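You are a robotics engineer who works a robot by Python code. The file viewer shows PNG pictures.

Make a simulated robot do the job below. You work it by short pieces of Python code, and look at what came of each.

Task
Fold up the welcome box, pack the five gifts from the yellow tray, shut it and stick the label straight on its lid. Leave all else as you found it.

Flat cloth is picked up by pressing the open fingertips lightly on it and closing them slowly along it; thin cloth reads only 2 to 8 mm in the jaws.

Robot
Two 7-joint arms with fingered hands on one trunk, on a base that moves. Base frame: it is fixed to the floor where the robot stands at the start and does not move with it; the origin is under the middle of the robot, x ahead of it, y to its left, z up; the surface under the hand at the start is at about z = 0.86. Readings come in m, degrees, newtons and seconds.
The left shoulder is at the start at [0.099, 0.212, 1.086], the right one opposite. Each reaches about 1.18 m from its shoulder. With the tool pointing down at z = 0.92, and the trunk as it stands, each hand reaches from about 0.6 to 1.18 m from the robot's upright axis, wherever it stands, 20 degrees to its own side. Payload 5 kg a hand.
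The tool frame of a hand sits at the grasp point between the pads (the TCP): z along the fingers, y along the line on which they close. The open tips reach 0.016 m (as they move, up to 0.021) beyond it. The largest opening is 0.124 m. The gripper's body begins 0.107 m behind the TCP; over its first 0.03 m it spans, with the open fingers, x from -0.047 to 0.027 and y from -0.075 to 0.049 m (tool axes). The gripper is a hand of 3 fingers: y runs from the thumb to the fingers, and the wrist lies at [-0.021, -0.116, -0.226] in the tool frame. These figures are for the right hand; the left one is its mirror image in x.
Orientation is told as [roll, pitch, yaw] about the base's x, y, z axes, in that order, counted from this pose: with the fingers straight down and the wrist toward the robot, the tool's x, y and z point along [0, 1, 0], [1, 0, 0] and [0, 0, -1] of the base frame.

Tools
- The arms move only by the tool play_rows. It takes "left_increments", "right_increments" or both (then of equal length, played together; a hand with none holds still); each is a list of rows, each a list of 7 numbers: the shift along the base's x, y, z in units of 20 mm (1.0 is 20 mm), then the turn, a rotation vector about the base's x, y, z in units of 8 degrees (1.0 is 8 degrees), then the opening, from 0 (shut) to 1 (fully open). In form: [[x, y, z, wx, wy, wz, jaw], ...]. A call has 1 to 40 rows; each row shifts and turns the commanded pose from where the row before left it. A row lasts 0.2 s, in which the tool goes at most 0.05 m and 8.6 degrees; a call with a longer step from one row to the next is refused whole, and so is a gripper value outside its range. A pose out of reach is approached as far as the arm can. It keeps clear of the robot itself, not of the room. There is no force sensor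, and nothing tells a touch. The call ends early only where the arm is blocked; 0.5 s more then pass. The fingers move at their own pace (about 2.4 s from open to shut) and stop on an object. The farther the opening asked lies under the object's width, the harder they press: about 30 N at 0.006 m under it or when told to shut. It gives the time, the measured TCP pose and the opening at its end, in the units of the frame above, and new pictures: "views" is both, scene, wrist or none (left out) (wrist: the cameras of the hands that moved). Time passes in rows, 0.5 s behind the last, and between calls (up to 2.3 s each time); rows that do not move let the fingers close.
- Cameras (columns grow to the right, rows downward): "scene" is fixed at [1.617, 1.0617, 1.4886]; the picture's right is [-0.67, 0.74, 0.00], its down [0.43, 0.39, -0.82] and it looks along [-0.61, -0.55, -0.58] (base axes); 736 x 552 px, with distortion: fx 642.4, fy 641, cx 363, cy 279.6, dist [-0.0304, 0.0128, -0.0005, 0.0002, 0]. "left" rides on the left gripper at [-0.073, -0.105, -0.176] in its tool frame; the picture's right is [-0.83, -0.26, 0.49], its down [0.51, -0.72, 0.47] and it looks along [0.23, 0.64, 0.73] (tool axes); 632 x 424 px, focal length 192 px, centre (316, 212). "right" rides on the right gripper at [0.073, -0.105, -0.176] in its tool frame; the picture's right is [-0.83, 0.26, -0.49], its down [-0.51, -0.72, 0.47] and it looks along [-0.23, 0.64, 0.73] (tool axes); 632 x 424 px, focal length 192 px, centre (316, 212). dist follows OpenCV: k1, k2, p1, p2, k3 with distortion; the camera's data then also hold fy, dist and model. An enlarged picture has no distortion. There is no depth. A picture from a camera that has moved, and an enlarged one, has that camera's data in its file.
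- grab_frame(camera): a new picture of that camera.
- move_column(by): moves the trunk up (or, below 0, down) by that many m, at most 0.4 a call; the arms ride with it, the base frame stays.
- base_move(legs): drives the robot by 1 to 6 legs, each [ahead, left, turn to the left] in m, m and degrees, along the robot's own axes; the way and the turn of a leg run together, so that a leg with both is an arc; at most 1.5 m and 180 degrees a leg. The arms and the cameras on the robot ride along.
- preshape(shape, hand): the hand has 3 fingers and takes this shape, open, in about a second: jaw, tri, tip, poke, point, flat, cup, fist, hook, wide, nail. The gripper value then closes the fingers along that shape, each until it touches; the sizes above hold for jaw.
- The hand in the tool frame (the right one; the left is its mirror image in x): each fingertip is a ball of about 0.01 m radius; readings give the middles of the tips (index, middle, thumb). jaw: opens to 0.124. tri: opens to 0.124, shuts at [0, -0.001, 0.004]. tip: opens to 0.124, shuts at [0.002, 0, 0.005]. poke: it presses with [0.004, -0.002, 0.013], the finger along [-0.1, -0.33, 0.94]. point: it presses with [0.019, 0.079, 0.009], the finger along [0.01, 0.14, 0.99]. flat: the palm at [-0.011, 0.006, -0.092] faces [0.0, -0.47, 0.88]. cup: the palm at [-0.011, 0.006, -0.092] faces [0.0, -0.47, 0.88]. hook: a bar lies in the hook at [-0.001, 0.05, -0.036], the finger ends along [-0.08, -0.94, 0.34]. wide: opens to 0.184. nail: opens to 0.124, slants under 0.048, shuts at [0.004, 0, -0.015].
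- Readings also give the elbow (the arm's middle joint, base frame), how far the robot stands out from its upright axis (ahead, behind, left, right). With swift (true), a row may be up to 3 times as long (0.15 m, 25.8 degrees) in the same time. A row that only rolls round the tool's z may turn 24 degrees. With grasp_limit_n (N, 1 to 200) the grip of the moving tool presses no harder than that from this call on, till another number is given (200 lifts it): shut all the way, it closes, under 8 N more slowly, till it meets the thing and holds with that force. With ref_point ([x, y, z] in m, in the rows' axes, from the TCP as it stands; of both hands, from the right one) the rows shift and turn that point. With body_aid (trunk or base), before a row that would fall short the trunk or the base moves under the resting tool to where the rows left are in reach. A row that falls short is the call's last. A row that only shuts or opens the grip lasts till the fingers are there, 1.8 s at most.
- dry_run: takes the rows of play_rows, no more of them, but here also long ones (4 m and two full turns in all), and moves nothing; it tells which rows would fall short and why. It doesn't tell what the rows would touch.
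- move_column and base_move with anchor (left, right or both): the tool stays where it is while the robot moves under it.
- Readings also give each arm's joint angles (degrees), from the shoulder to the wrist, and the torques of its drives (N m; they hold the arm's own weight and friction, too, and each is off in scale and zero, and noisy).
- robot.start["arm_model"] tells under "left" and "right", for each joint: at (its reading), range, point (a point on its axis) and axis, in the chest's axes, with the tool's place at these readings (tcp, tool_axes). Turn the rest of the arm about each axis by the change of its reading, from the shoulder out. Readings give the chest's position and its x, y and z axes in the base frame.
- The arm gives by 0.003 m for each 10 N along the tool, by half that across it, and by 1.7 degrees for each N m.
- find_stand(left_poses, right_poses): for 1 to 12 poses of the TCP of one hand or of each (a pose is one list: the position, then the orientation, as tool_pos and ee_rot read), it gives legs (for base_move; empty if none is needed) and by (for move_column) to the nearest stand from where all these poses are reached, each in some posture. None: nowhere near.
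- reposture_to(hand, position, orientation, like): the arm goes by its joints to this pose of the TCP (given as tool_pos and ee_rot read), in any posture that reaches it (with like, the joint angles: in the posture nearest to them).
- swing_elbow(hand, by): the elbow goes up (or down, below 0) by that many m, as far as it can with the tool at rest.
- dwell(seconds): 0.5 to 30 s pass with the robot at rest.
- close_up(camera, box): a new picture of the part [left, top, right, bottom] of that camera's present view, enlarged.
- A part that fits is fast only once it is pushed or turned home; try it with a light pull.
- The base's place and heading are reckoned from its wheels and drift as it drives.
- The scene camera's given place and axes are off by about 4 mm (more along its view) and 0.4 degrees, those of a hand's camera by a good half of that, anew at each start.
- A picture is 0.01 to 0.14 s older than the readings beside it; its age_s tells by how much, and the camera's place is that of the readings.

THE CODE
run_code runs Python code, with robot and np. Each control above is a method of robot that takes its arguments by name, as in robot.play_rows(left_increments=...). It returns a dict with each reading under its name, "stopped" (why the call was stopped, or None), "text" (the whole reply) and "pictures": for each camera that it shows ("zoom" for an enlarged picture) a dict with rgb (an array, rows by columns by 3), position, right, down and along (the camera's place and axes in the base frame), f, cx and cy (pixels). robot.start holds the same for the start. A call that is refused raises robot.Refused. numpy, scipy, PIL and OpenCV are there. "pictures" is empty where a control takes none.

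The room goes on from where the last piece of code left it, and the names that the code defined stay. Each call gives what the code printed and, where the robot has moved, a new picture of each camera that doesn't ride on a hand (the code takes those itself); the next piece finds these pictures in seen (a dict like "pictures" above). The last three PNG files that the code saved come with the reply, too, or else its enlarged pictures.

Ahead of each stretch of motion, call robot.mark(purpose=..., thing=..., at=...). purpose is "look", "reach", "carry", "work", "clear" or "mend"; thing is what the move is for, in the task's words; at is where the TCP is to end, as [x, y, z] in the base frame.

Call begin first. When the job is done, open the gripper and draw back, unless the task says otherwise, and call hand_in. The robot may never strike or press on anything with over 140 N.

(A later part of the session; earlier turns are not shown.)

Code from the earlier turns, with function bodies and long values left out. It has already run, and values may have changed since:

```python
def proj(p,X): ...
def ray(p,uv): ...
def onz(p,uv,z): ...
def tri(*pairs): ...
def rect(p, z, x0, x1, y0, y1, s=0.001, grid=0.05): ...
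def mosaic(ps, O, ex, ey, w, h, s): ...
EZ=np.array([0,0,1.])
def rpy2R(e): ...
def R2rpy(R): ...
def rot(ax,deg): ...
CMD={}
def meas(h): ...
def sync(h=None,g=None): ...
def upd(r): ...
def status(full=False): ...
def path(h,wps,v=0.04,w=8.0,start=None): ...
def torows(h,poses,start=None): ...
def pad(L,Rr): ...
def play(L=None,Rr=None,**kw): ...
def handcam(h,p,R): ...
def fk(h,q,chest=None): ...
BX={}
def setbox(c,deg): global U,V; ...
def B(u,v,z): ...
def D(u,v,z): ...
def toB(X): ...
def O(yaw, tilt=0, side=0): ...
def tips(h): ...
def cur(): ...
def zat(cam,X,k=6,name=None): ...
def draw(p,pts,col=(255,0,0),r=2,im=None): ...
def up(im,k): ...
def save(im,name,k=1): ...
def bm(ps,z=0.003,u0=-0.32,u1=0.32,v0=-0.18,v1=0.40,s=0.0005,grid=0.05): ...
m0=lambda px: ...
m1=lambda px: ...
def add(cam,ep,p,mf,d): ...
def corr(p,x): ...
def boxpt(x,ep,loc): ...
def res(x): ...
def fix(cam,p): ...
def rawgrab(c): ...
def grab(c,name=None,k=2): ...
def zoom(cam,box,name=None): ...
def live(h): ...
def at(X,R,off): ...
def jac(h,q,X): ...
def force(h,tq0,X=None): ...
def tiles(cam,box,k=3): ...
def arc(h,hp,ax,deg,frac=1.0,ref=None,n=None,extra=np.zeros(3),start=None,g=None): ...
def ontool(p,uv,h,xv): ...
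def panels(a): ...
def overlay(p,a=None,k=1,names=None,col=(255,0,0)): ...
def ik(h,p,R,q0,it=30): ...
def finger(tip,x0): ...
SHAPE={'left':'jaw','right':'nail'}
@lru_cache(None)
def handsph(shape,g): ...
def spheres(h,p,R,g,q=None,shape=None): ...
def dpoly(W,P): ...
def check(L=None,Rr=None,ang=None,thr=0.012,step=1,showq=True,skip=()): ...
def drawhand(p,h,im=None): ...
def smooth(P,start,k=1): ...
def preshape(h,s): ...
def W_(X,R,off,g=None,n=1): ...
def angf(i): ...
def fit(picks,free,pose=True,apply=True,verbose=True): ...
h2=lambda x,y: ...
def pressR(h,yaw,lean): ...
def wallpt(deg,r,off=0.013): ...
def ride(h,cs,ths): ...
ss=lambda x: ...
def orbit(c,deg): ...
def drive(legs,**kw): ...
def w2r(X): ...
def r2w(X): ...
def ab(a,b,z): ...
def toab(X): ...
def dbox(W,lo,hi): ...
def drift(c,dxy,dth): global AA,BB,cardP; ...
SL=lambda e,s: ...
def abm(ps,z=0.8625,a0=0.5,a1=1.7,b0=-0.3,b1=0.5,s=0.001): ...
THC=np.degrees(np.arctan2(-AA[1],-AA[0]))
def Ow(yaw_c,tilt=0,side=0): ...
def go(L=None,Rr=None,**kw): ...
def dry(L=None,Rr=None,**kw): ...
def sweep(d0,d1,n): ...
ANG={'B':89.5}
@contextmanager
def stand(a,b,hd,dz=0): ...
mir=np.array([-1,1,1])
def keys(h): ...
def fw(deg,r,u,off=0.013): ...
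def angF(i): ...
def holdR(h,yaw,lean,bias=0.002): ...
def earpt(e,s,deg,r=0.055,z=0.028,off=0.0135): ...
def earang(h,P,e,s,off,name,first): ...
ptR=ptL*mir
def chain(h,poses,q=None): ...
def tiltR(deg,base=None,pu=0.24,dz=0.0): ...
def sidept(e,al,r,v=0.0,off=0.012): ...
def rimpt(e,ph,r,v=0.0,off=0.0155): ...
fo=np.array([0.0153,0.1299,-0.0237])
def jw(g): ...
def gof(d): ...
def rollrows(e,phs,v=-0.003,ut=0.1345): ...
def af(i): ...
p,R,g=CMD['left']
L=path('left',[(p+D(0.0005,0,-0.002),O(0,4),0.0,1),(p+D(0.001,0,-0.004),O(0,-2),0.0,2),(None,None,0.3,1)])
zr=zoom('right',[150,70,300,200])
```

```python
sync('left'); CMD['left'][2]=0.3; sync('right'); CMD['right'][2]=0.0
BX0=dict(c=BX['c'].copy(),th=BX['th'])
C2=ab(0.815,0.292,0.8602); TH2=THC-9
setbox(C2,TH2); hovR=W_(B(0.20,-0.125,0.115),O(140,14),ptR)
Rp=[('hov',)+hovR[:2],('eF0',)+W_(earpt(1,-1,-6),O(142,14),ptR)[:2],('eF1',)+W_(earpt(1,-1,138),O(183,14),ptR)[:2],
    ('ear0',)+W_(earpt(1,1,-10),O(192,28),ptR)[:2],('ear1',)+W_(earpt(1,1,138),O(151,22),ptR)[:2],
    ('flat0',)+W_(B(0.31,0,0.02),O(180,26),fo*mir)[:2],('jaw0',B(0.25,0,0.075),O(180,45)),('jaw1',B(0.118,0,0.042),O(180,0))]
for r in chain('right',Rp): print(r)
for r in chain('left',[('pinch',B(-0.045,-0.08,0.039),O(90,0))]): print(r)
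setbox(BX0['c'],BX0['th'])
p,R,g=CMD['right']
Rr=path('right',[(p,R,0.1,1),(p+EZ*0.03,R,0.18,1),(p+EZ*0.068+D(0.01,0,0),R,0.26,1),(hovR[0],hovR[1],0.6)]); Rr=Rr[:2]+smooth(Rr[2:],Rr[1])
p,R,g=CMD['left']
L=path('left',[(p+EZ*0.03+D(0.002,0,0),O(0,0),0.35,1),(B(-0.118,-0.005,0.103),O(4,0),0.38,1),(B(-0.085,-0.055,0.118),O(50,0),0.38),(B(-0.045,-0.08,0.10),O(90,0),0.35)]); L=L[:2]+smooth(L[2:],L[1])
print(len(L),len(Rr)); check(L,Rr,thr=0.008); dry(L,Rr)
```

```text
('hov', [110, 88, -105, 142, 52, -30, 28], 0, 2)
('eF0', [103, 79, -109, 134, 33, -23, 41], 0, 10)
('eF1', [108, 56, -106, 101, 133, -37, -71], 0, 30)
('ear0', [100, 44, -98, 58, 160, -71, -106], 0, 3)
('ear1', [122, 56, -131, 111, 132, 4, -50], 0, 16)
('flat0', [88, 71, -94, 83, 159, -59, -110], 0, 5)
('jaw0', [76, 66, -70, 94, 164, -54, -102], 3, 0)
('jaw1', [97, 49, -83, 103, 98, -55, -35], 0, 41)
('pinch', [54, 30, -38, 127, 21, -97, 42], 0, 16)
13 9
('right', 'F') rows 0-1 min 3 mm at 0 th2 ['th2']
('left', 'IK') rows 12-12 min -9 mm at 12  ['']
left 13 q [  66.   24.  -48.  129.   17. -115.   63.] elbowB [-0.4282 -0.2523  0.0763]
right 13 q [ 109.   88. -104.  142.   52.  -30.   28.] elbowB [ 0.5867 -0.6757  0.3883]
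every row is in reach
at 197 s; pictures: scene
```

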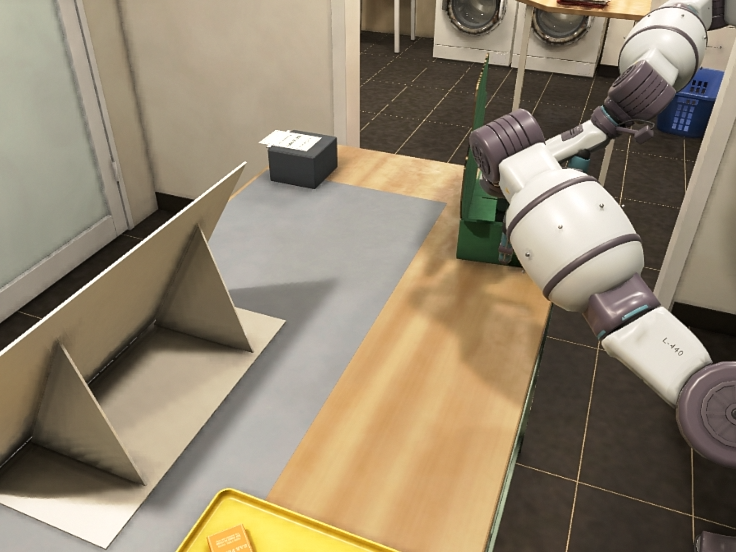

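```python
sv={h:list(CMD[h]) for h in CMD}; svS=dict(SHAPE)
setbox(C2,TH2); hovR=W_(B(0.19,-0.115,0.115),O(156,14),ptR)
SHAPE['right']='point'
st=[hovR[0],hovR[1],1.0]
E1=path('right',[W_(earpt(1,-1,-12),O(156,14),ptR)],start=st); n1=len(E1)
E1+=path('right',[W_(earpt(1,-1,a),O(156+a*0.2,14),ptR) for a in [6,22,38,54,70,86,102,116,128,138]],start=E1[-1])
T1=path('right',[W_(earpt(1,-1,126,z=0.06),O(182,15),ptR,n=2),W_(earpt(1,-1,112,z=0.105),O(181,17),ptR,n=2),W_(B(0.215,0.01,0.105),O(183,24),ptR),W_(B(0.238,0.095,0.045),O(188,28),ptR),W_(earpt(1,1,-6),O(190,28),ptR,n=2)],start=E1[-1])
T1=T1[:2]+smooth(T1[2:],T1[1])
E2=path('right',[W_(earpt(1,1,a),O(190-a*0.28,28-a*0.04),ptR) for a in [8,22,38,54,70,86,102,116,128,138]],start=T1[-1])
CMD['left']=[B(-0.045,-0.08,0.039),O(90,0),0.0]
pre_=path('right',[hovR[:2]])
ALL=pre_+E1+T1+E2
f1=earang('right',ALL,1,-1,ptR,'eFf',len(pre_)+n1); f2=earang('right',ALL,1,1,ptR,'eBf',len(pre_+E1+T1))
def af(i):
    if i<len(pre_+E1): return f1(i)
    if i<len(pre_+E1+T1): return dict(ANG,eFf=92)
    return dict(f2(i),eFf=92)
print(len(pre_),len(E1),len(T1),len(E2))
check(None,ALL,ang=af,thr=0.006,skip=['F'])
CMD['left']=sv['left']
rest=path('right',[W_(B(0.31,0,0.09),O(180,26),fo*mir),W_(B(0.30,0,0.02),O(180,26),fo*mir),(B(0.28,0,0.075),O(180,45)),(B(0.118,0,0.042),O(180,0))],start=E2[-1])
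dry(None,ALL+rest)
setbox(BX0['c'],BX0['th']); SHAPE.update(svS)
```

```text
6 13 12 10
('L-R', '') rows 0-0 min 27 mm at 0 cam/cam ['cam/cam']
('right', 'eFf') rows 9-18 min -5 mm at 13 idx2 ['idx2']
('right', 'eBf') rows 31-40 min -1 mm at 40 idx2 ['idx2']
right 41 q [ 121.   57. -129.  111.  129.    4.  -48.] elbowB [ 0.6555 -0.2494  0.4073]
every row is in reach
at 197 s; pictures: scene
```

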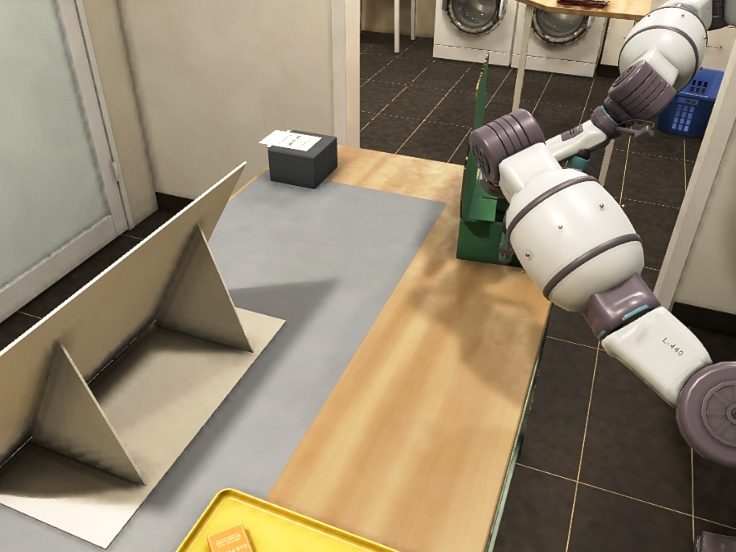

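```python
p,R,g=CMD['right']
Rr=path('right',[(p,R,0.08,1),(p+EZ*0.03,R,0.15,1),(p+EZ*0.068+D(0.01,0,0),R,0.22,1),(hovR[0],hovR[1],0.7,10)]); Rr=Rr[:2]+smooth(Rr[2:],Rr[1])
p,R,g=CMD['left']
L=path('left',[(p+EZ*0.03+D(0.002,0,0),O(0,0),0.35,1),(B(-0.118,-0.005,0.103),O(4,0),0.38,1),(B(-0.085,-0.055,0.118),O(50,0),0.38),(B(-0.045,-0.08,0.10),O(90,0),0.35)]); L=L[:2]+smooth(L[2:],L[1])
check(L,Rr,thr=0.008)
robot.mark(purpose='reach',thing='front wall and right ears of the box',at=B(-0.045,-0.08,0.039).tolist())
go(L,Rr); preshape('right','point'); status()
pl=grab('left'); z1=zoom('scene',[420,130,600,300]); pr=grab('right')
save(overlay(pl,k=2),'o3.png'); save(overlay(z1,k=2,names=['base','Sn','In','Rn','F','B','If']),'o1.png'); save(overlay(pr,k=2),'o2.png')
```

```text
('right', 'F') rows 0-1 min 2 mm at 0 th2 ['th2']
('left', 'IK') rows 12-12 min -9 mm at 12  ['']
left 13 q [  66.   24.  -48.  129.   17. -115.   63.] elbowB [-0.4282 -0.2523  0.0763]
right 13 q [ 111.   84. -103.  132.   92.  -28.  -18.] elbowB [ 0.5873 -0.6403  0.3884]
every row is in reach
right point [[0.0185, 0.079, -0.0002], [-0.0142, -0.0101, -0.0631], [0.0239, 0.0408, -0.0337]] 0.0001
t 202.2 stopped None
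left [0.6719 0.681  0.9612] [  0.   -0.1 -60.3] w 0.0443 err mm [-0.6 -0.3  1. ] deg [-0.1 -0.  -0.2]
   q [68.7, 25.7, -51.1, 128.6, 20.0, -115.4, 66.9] elb [0.9396, 1.0163, 0.9538]
right [0.4046 0.6615 0.9537] [  0.  -14.2 -11.5] w 0.0001 err mm [-0.9 -0.2 -2.1] deg [-0.  -0.2 -0.1]
   q [115.3, 84.2, -107.7, 132.0, 92.4, -27.0, -18.0] elb [-0.1527, 0.8527, 1.2515]
at 202 s; pictures: scene, o3.png, o1.png, o2.png
```

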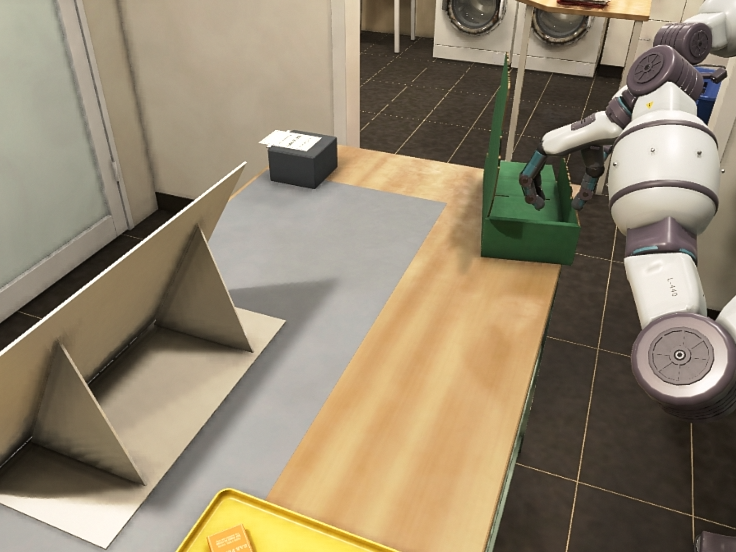

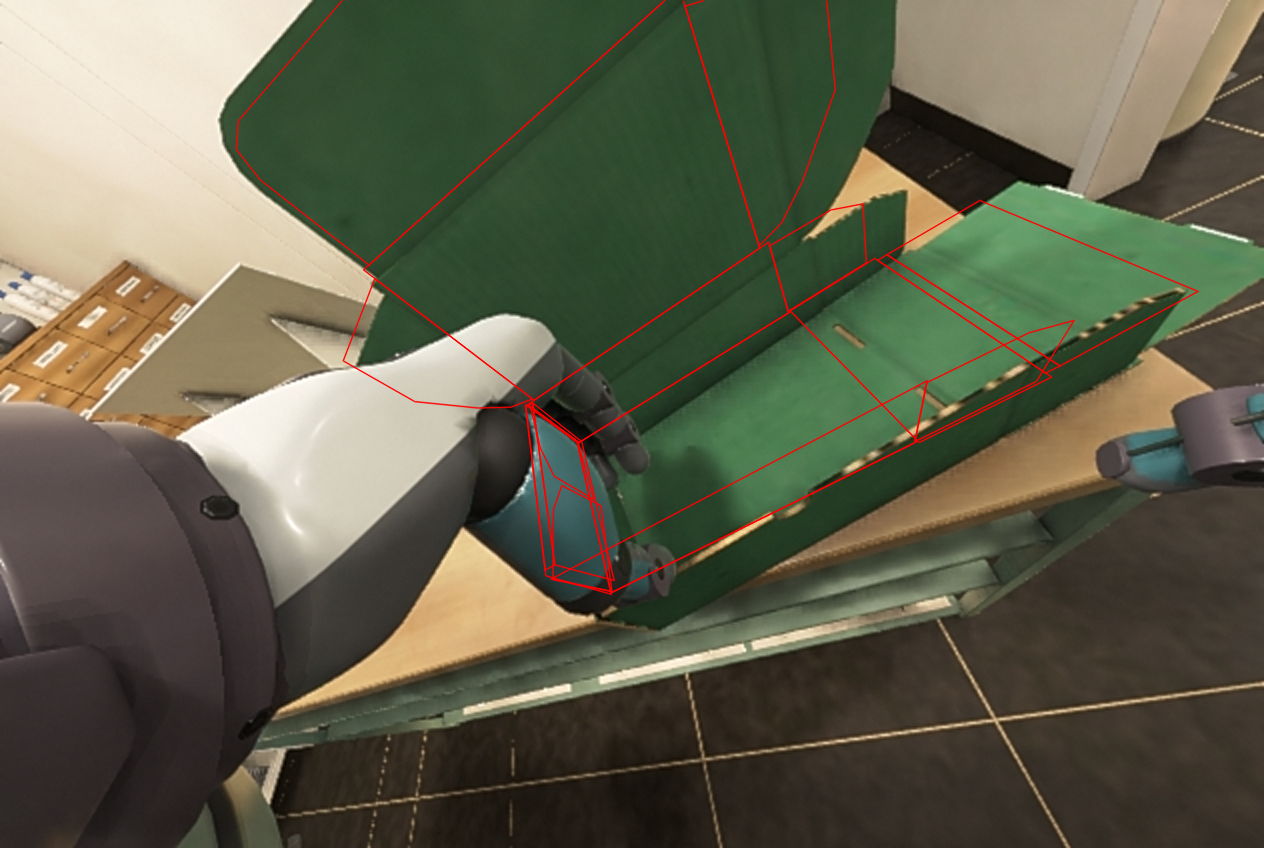

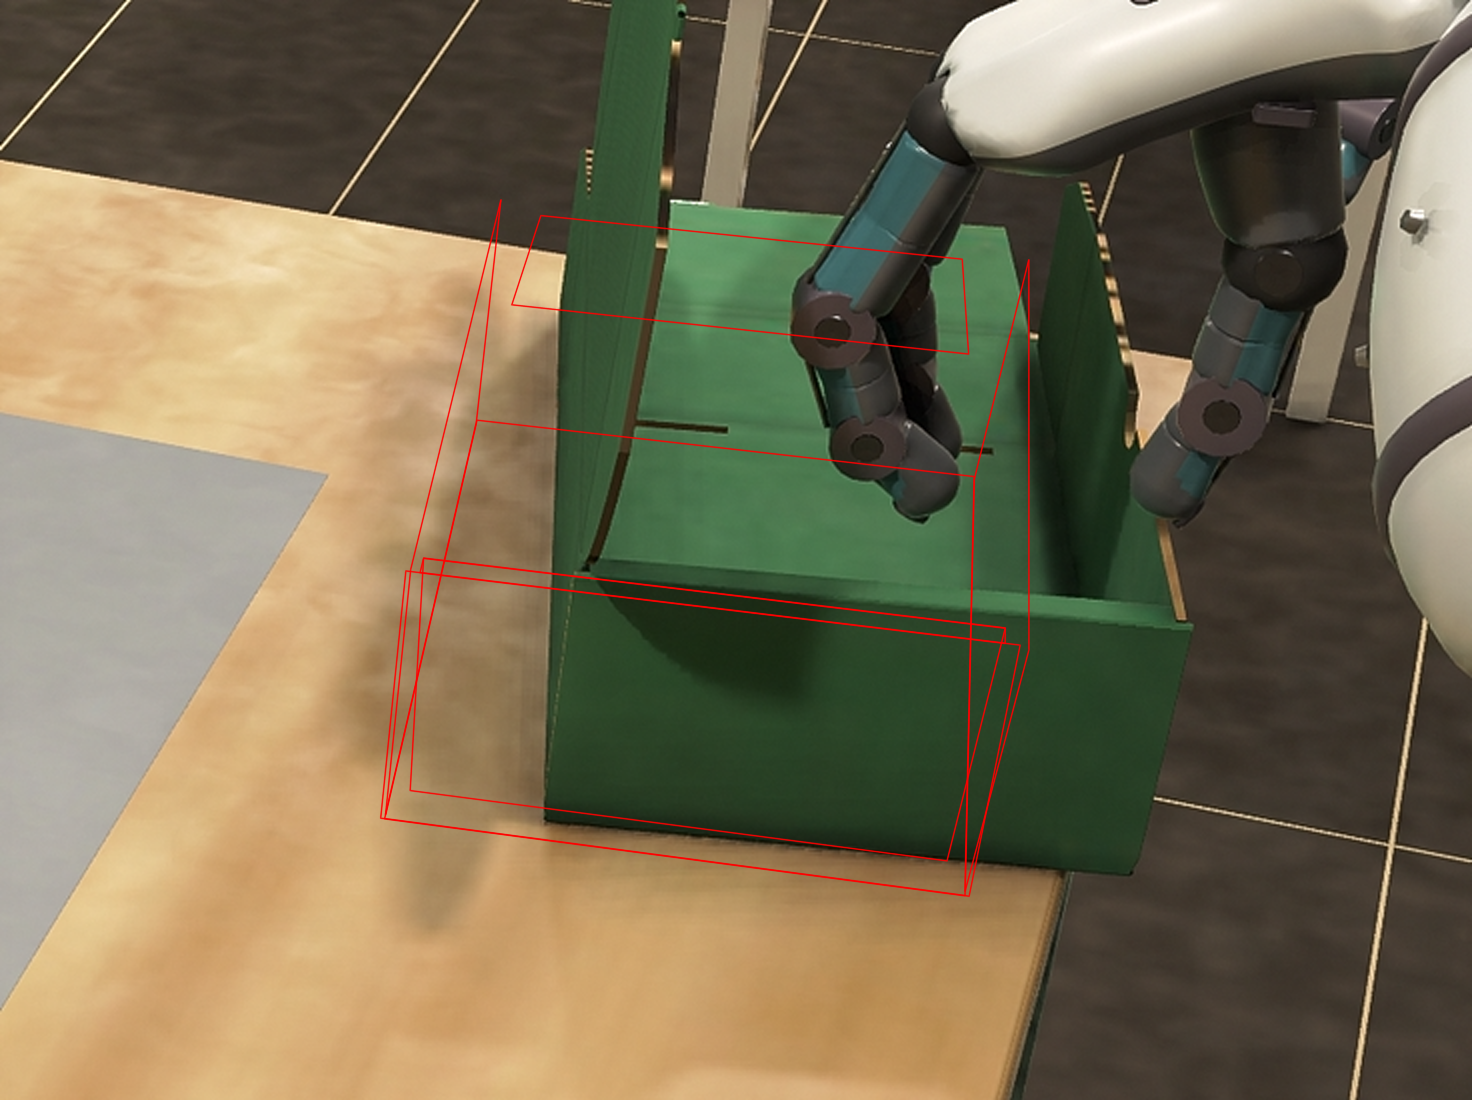

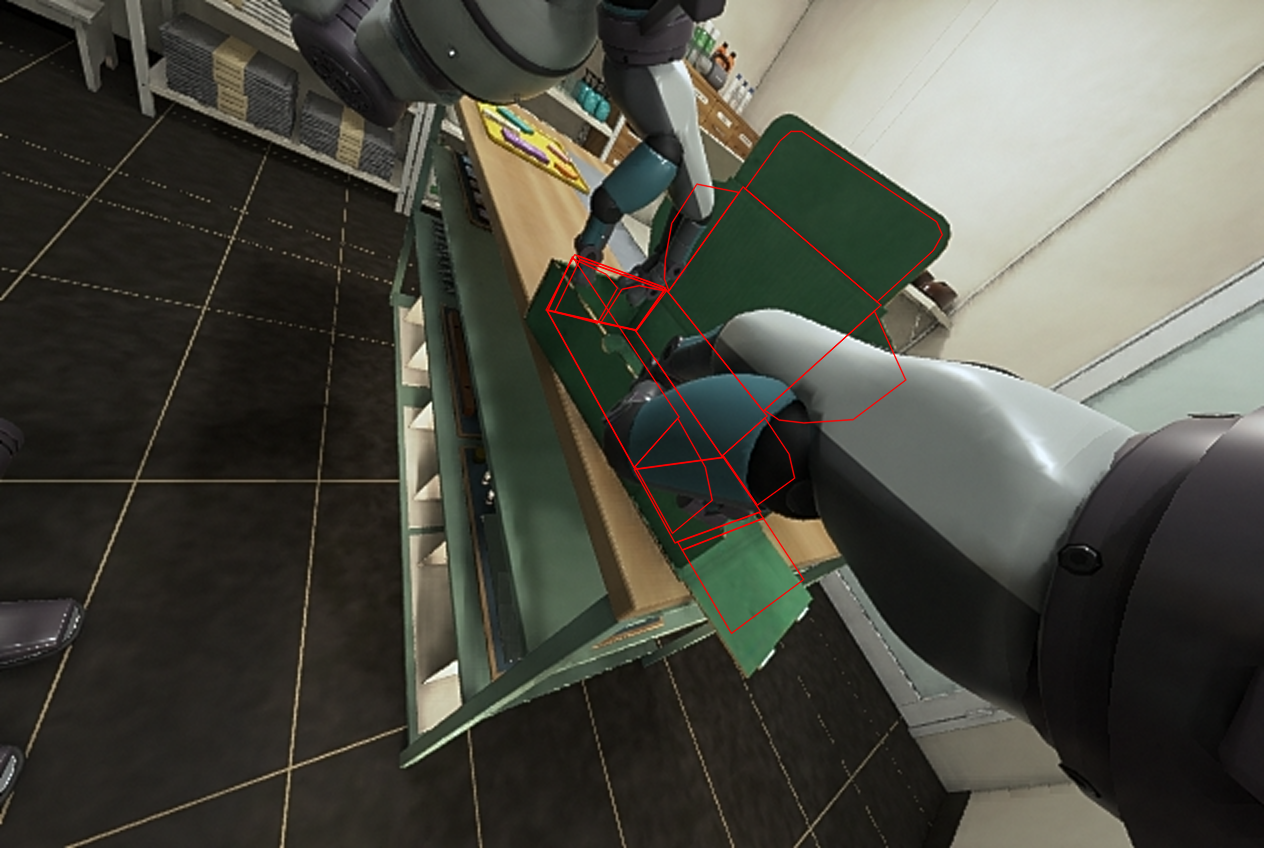

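```python
picks=[(pl,SL(1,1),0,h2(849,336)),(pl,SL(1,-1),0,h2(932,400)),(pl,'If',2,h2(1018,182)),(pr,'If',1,h2(746,678)),(pr,'If',2,h2(811,594)),(z1,(-0.1242,0.0798,0.001),0,h2(545,822)),(z1,(-0.1242,-0.0798,0.001),0,h2(1134,874)),
(z1,(-0.1242,-0.0798,0.083),0,h2(1192,625)),(pl,'eBf',2,h2(906,191)),(pl,'eFf',2,h2(1186,292)),(z1,'dn',4,h2(663,183))]
fit(picks,['F','B','L'])
print(toab(BX['c']),BX['th']-THC, toB(tips('left')).round(4), toB(tips('right')).round(4))
save(overlay(pl,k=2),'o3.png')
```

```text
dxy,dth [-39.1  14.8   4.9] {'F': 88.8, 'B': 91.7, 'L': -0.2} res mm [-0.2  1.9  3.7  3.6 -3.2  4.6  2.7  1.2  1.2  5.2 -0.9 -3.1 -1.7 -3.7 -1.3 -6.  -1.1  2.9 -0.5  1.3 -1.1 12.2]
[0.7636 0.3236 0.8602] 13.17946974683423 [[-0.0642 -0.0104  0.0957]
 [-0.0866 -0.0077  0.0958]
 [-0.0777 -0.0734  0.0959]] [[ 0.0896 -0.1355  0.1131]
 [ 0.1836 -0.1866  0.1522]
 [ 0.1169 -0.172   0.1362]]
at 202 s; pictures: o3.png
```

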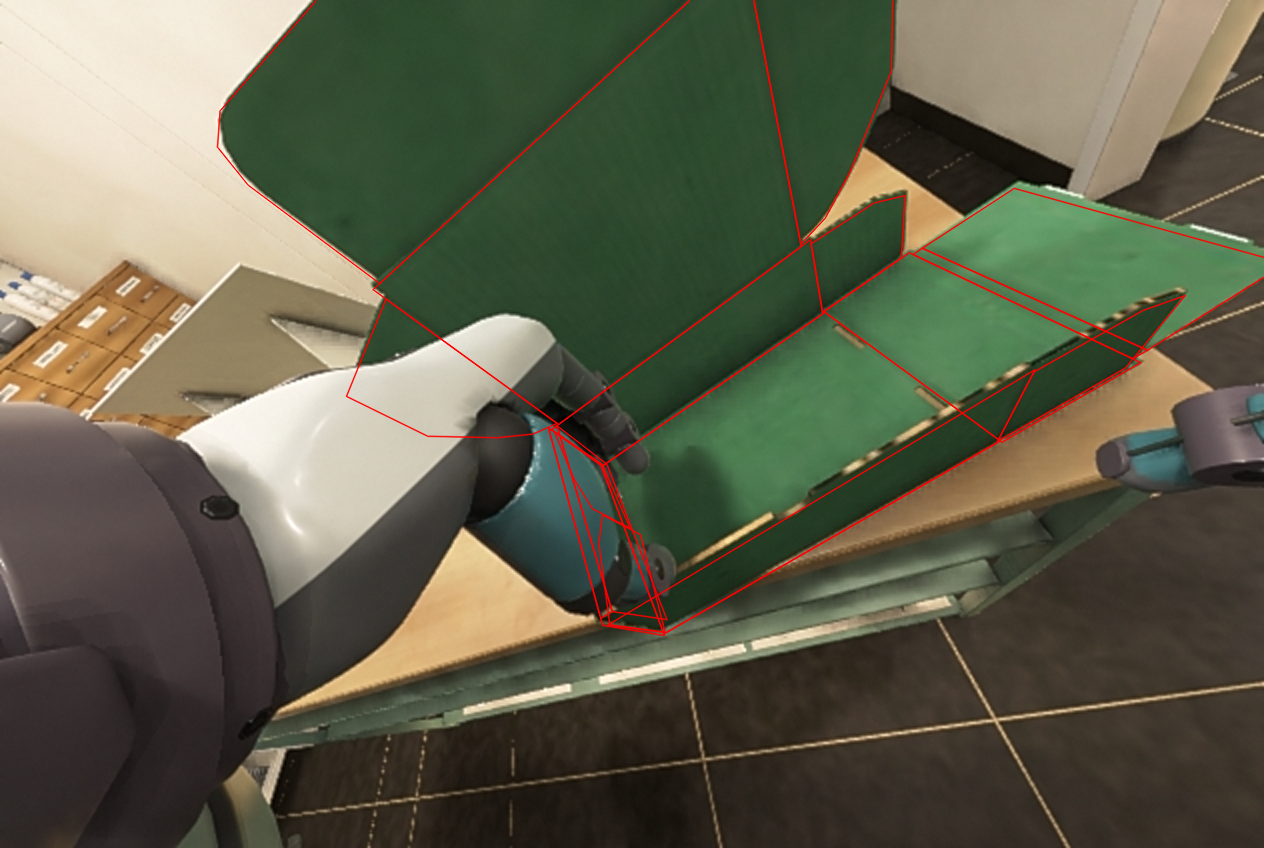

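```python
Rp=O(90,3)
L=path('left',[(B(-0.052,-0.078,0.108),Rp,0.35,2),(B(-0.045,-0.081,0.06),Rp,0.27,2),(B(-0.045,-0.0805,0.039),Rp,0.15,2),(None,None,0.0,1)])
check(L,None,thr=0.005)
go(L); status(True); print(toB(tips('left')).round(4))
n=10; s_=[ss((i+1)/n) for i in range(n)]
TH2c=TH2-2
L=ride('left',[BX['c']+(C2-BX['c'])*s for s in s_],[BX['th']+(TH2c-BX['th'])*s for s in s_])
L+=[[L[-1][0]-EZ*0.004,L[-1][1],0.0]]
dry(L)
```

```text
('left', 'IK') rows 0-1 min -19 mm at 1  ['']
('left', 'F') rows 6-6 min -1 mm at 6 idx3 ['idx3']
left 7 q [  81.   29.  -77.  128.   22. -112.   93.] elbowB [-0.4892 -0.1158  0.1632]
every row is in reach
t 205.2 stopped None
left [0.6236 0.6952 0.9008] [  0.2  -3.  -55.6] w 0.0026 err mm [-1.6 -0.8  1.6] deg [ 0.1 -0.2 -0.4]
   q [87.4, 29.4, -82.8, 127.9, 26.6, -109.0, 98.3] elb [0.9792, 0.9612, 1.0626]
   tips [[-0.0079, 0.0082, 0.0043], [0.0157, 0.009, 0.0038], [0.0002, -0.0109, 0.003]] tq [36.93, 3.05, 19.18, 9.85, -1.06, -0.1, -0.06]
right [0.4047 0.6615 0.9539] [  0.  -14.2 -11.5] w 0.119 err mm [-0.8 -0.2 -1.9] deg [-0.  -0.2 -0.1]
   q [115.2, 84.2, -107.7, 132.0, 92.4, -26.9, -18.0] elb [-0.1532, 0.8516, 1.2498]
   tips [[0.0186, 0.077, -0.0001], [-0.0133, -0.0085, -0.0689], [0.0237, 0.0368, -0.0312]] tq [9.89, 1.79, 17.54, 2.01, 0.4, 0.34, 0.0]
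[[-0.0352 -0.0724  0.0367]
 [-0.0588 -0.0714  0.0373]
 [-0.0435 -0.0915  0.037 ]]
every row is in reach
at 205 s; pictures: scene
```

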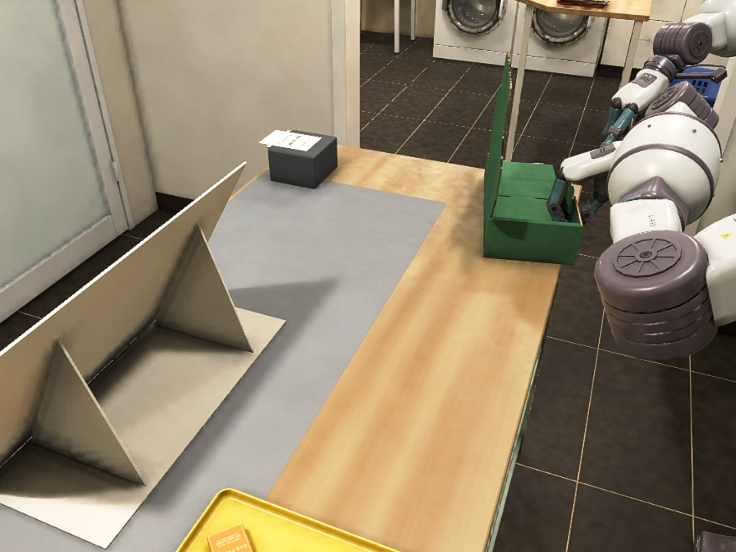

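```python
robot.mark(purpose='carry',thing='welcome box',at=L[-1][0].tolist())
go(L); setbox(C2,TH2); status(True)
pl=grab('left'); z1=zoom('scene',[400,100,600,300]); pr=grab('right')
save(overlay(pl,k=2),'o3.png'); save(overlay(z1,k=2,names=['base','Sn','In','Rn','F','B','If']),'o1.png'); save(overlay(pr,k=2),'o2.png')
```

```text
every row is in reach
t 207.9 stopped None
left [0.7232 0.6786 0.9001] [  0.   -3.  -79.5] w 0.0005 err mm [ 0.2 -2.6  4.9] deg [-0.   0.  -0.1]
   q [90.9, 47.9, -82.7, 127.9, 32.7, -77.2, 72.3] elb [1.076, 1.0741, 1.1205]
   tips [[-0.0094, 0.0086, 0.004], [0.0161, 0.006, 0.0044], [-0.0011, -0.0102, 0.0024]] tq [29.37, 7.88, 15.51, 7.8, 0.15, 0.33, -0.25]
right [0.406  0.6623 0.9542] [  0.  -14.2 -11.5] w 0.119 err mm [ 0.5  0.6 -1.6] deg [-0.  -0.2 -0.1]
   q [115.4, 84.3, -107.5, 132.1, 92.5, -27.1, -17.9] elb [-0.1555, 0.8523, 1.2527]
   tips [[0.0186, 0.077, -0.0001], [-0.0133, -0.0085, -0.0689], [0.0237, 0.0368, -0.0312]] tq [9.26, 1.18, 18.36, 0.77, 0.42, 0.59, -0.08]
at 208 s; pictures: scene, o3.png, o1.png, o2.png
```

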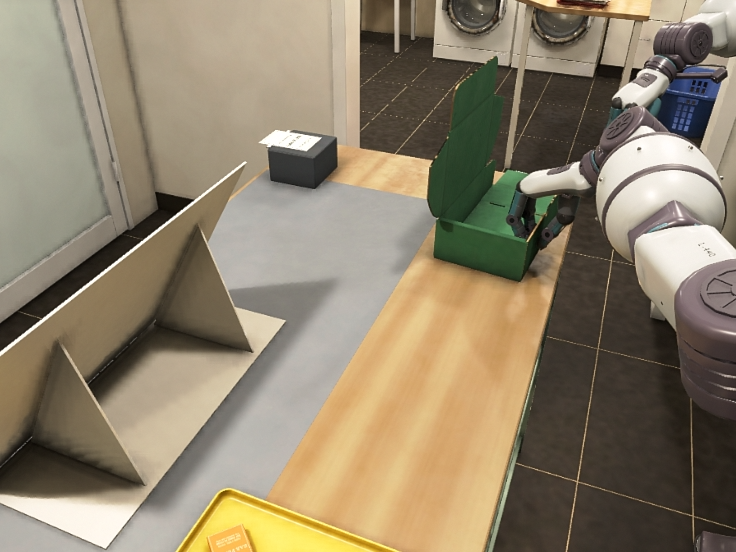

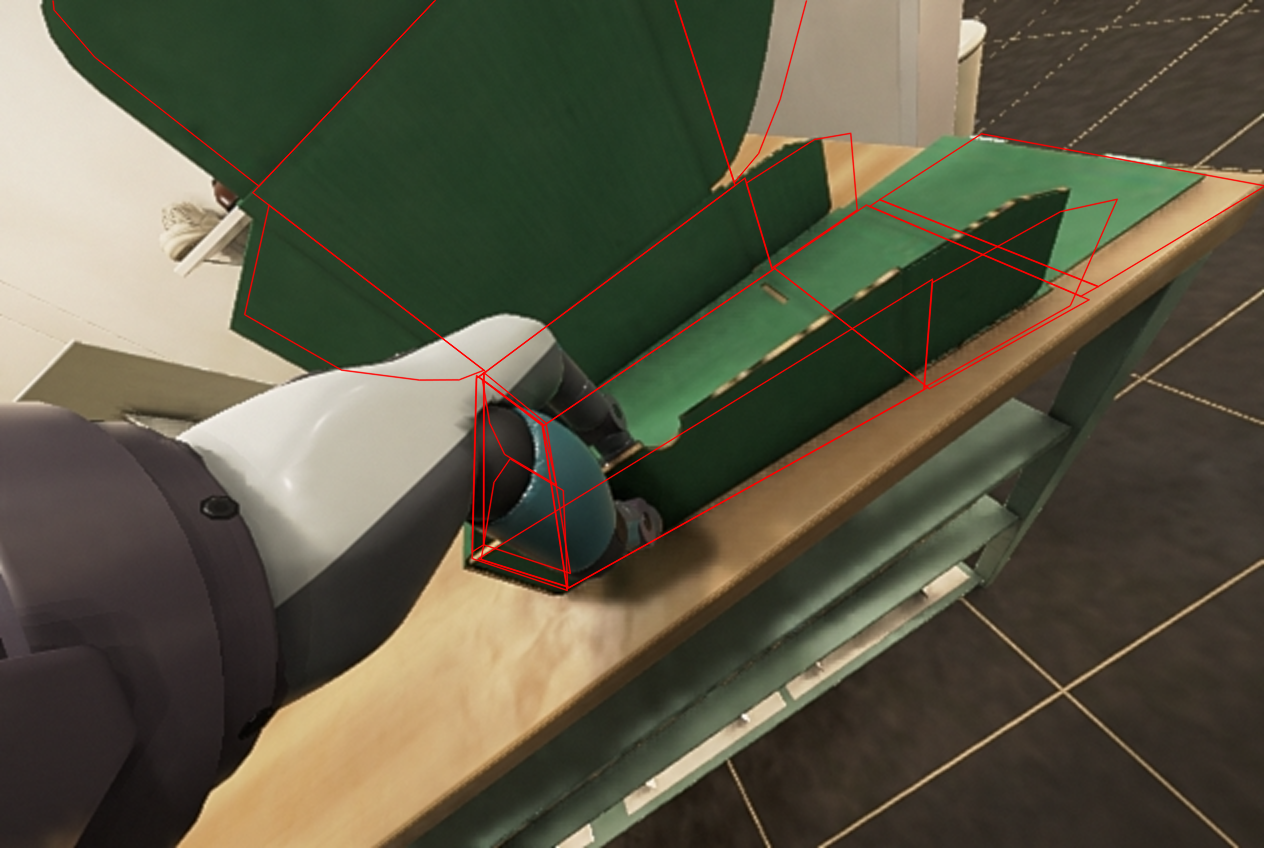

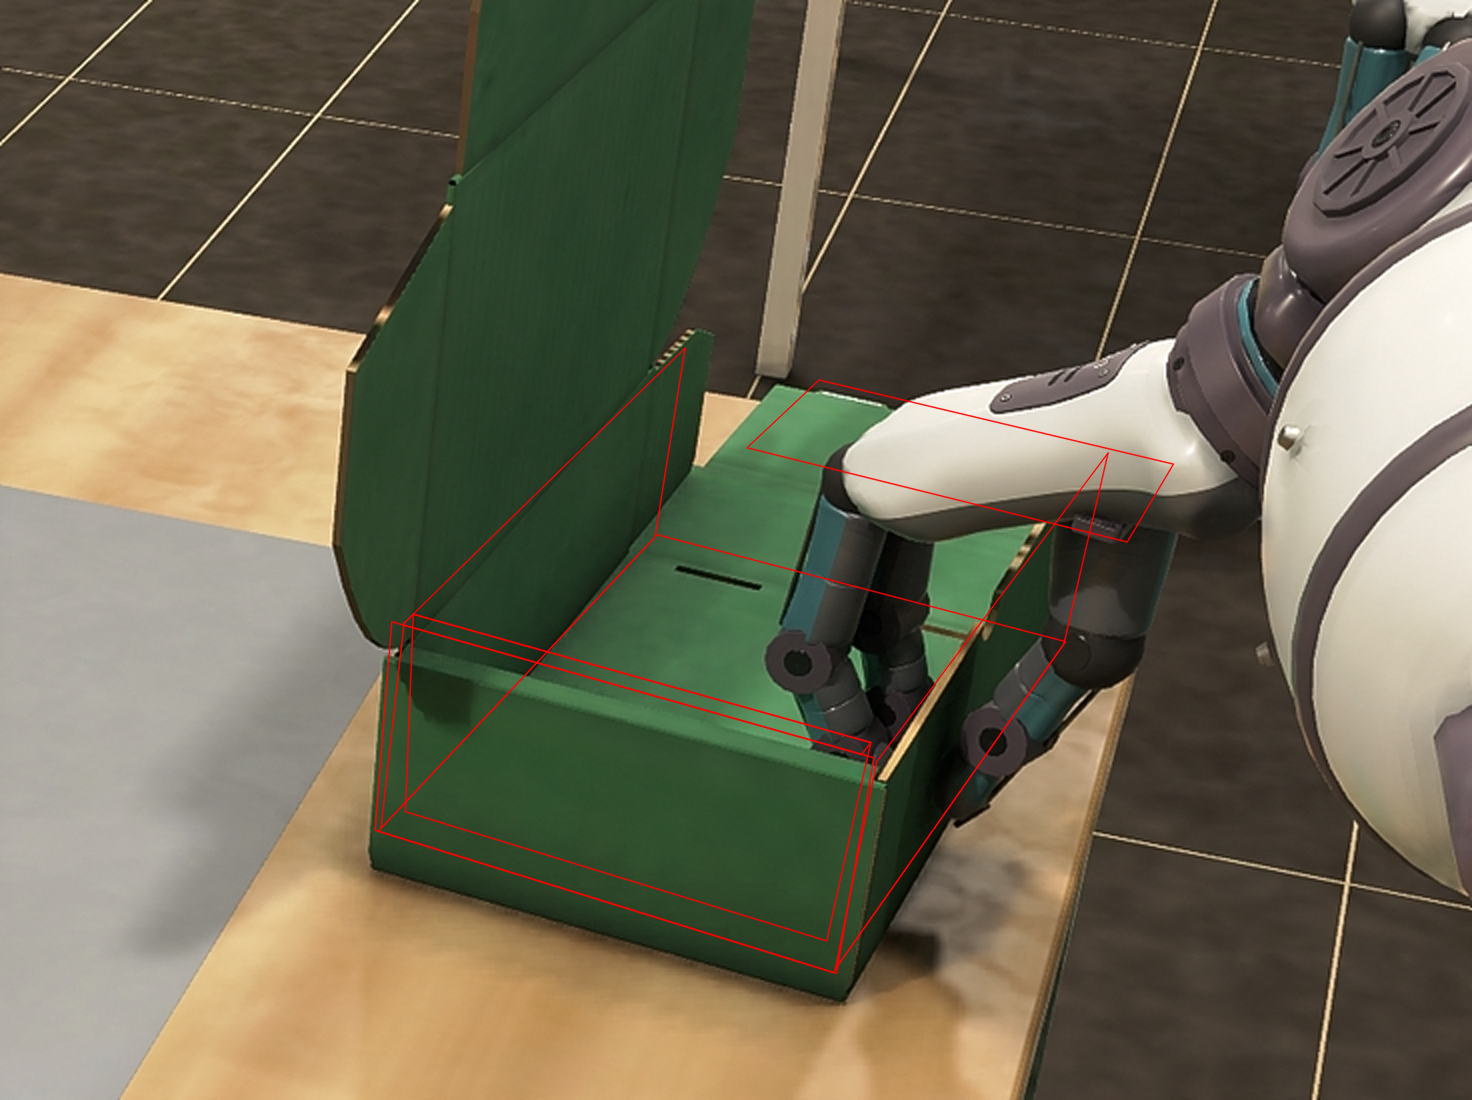

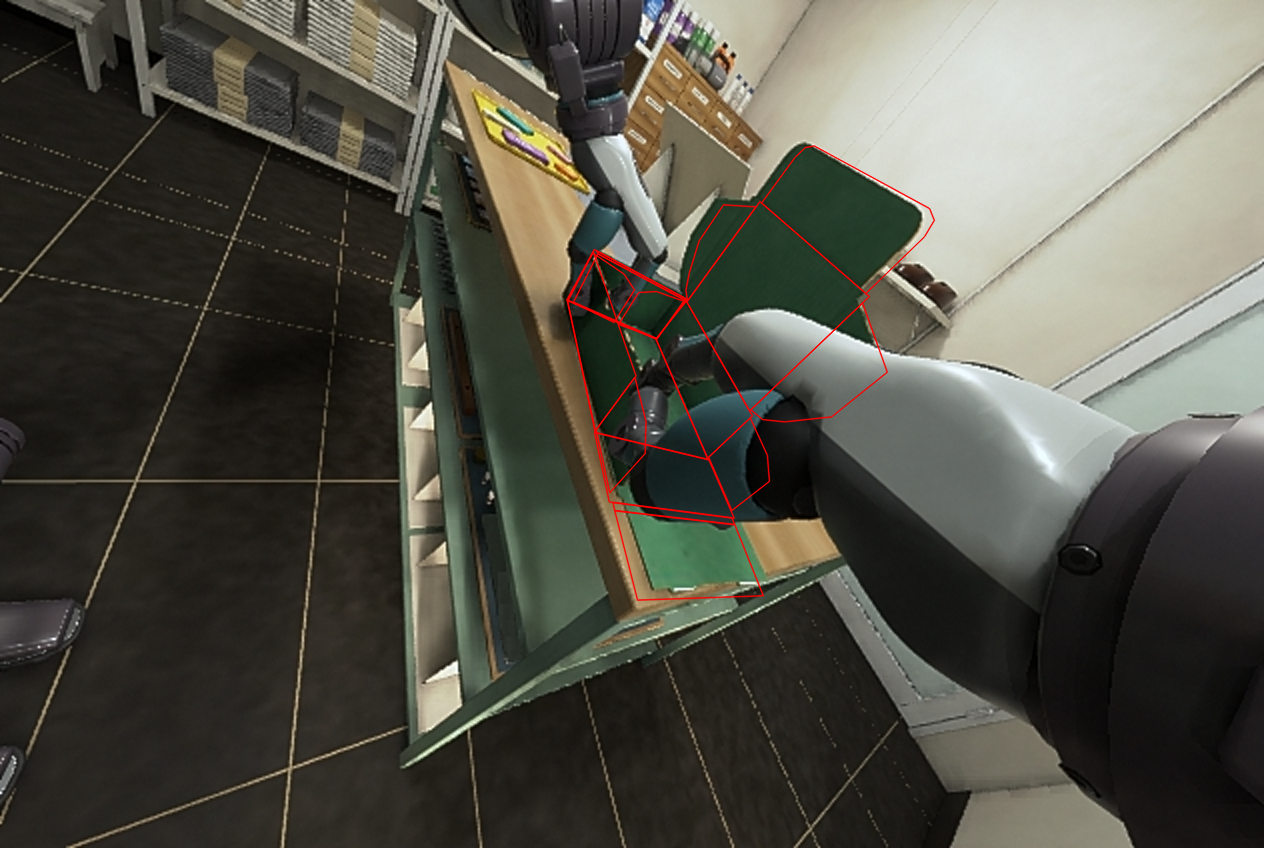

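```python
picks=[(pl,SL(1,1),0,h2(775,293)),(pl,'If',2,h2(943,136)),(pl,'If',1,h2(1206,177)),(pr,'If',1,h2(652,590)),(z1,SL(1,1),0,h2(718,577)),(z1,(-0.1242,0.0798,0.001),0,h2(370,867)),(z1,(-0.1242,-0.0798,0.001),0,h2(846,1001)),
(pl,'eBf',2,h2(821,138)),(pl,'eFf',2,h2(1070,189)),(z1,'dn',4,h2(352,366)),(pl,'dn',4,h2(230,329))]
fit(picks,['F','B','L'])
print(toab(BX['c']),BX['th']-THC, toB(tips('left')).round(4), toB(tips('right')).round(4))
sync('right'); CMD['right'][2]=1.0
E1=path('right',[W_(earpt(1,-1,-12),O(156,14),ptR)]); n1=len(E1)
E1+=path('right',[W_(earpt(1,-1,a),O(156+a*0.2,14),ptR) for a in [6,22,38,54,70,86,102,116,128,138]],start=E1[-1])
check(None,E1,ang=earang('right',E1,1,-1,ptR,'eFf',n1),thr=0.006,skip=['F']); dry(None,E1)
```

```text
dxy,dth [7.4 0.4 3.3] {'F': 90.8, 'B': 89.3, 'L': 1.9} res mm [ 0.7  2.   1.3  3.4  0.3  2.1  1.8  3.  -1.3 -2.5  0.6 -2.2  0.2 -2.8 -0.6  2.4 -0.4  2.1 -0.2 -1.5 -0.9  0.4]
[0.8221 0.2897 0.8602] -5.739218339616798 [[-0.0342 -0.0672  0.0364]
 [-0.0598 -0.0673  0.0358]
 [-0.0442 -0.0852  0.037 ]] [[ 0.1903 -0.1285  0.113 ]
 [ 0.2936 -0.146   0.1587]
 [ 0.2294 -0.1544  0.1333]]
('right', 'eFf') rows 3-12 min -6 mm at 10 idx2 ['idx2']
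right 13 q [ 107.   54. -103.   97.  134.  -42.  -74.] elbowB [ 0.626  -0.2699  0.3475]
every row is in reach
at 208 s; pictures: scene
```

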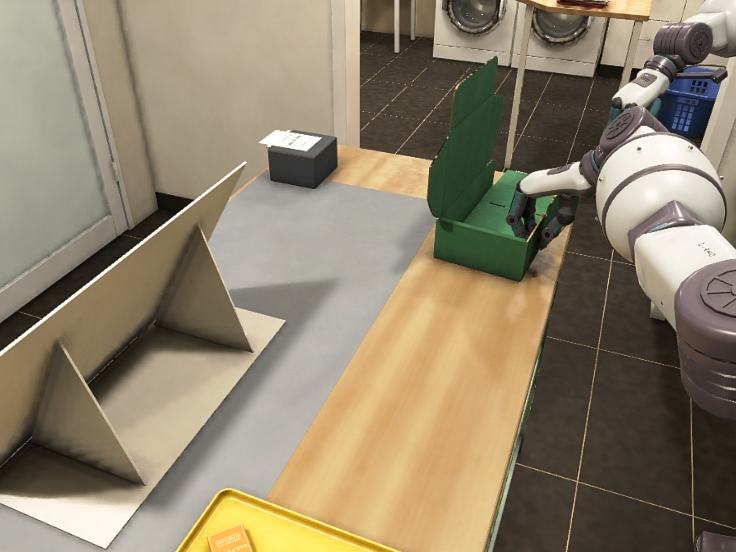

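```python
E1=path('right',[W_(earpt(1,-1,-12),O(156,15),ptR)])
E1+=path('right',[W_(earpt(1,-1,a),O(156+a*0.19,15+a*0.03),ptR) for a in [6,22,38,54,70,86,102,116,128,136]],start=E1[-1])
robot.mark(purpose='work',thing='front right ear of the box',at=E1[-1][0].tolist())
go(None,E1); status(); print(toB(tips('right')).round(4))
ANG['eFf']=135
pl=grab('left'); pr=grab('right'); z1=zoom('scene',[400,100,600,300])
save(overlay(pl,k=2,names=['base','F','eFf','If','eBf']),'o3.png'); save(overlay(pr,k=2,names=['base','F','eFf','If','eBf']),'o2.png')
```

```text
every row is in reach
t 211.1 stopped None
left [0.7228 0.6783 0.9007] [  0.   -3.  -79.3] w 0.001 err mm [-0.2 -2.9  5.5] deg [ 0.  -0.   0.1]
   q [90.8, 47.9, -82.7, 127.8, 32.6, -77.3, 72.3] elb [1.0788, 1.0728, 1.1181]
right [0.5427 0.5603 0.8605] [ -0.1 -18.7  17.9] w 0.0001 err mm [ 0.6 -0.3 -1.7] deg [-0.2  0.3  0.1]
   q [98.5, 55.6, -94.5, 96.9, 135.4, -42.3, -77.2] elb [0.0132, 0.6979, 1.1723]
[[ 0.0881 -0.031   0.0252]
 [ 0.1913  0.0035  0.0629]
 [ 0.1376 -0.0353  0.0416]]
at 211 s; pictures: scene, o3.png, o2.png
```

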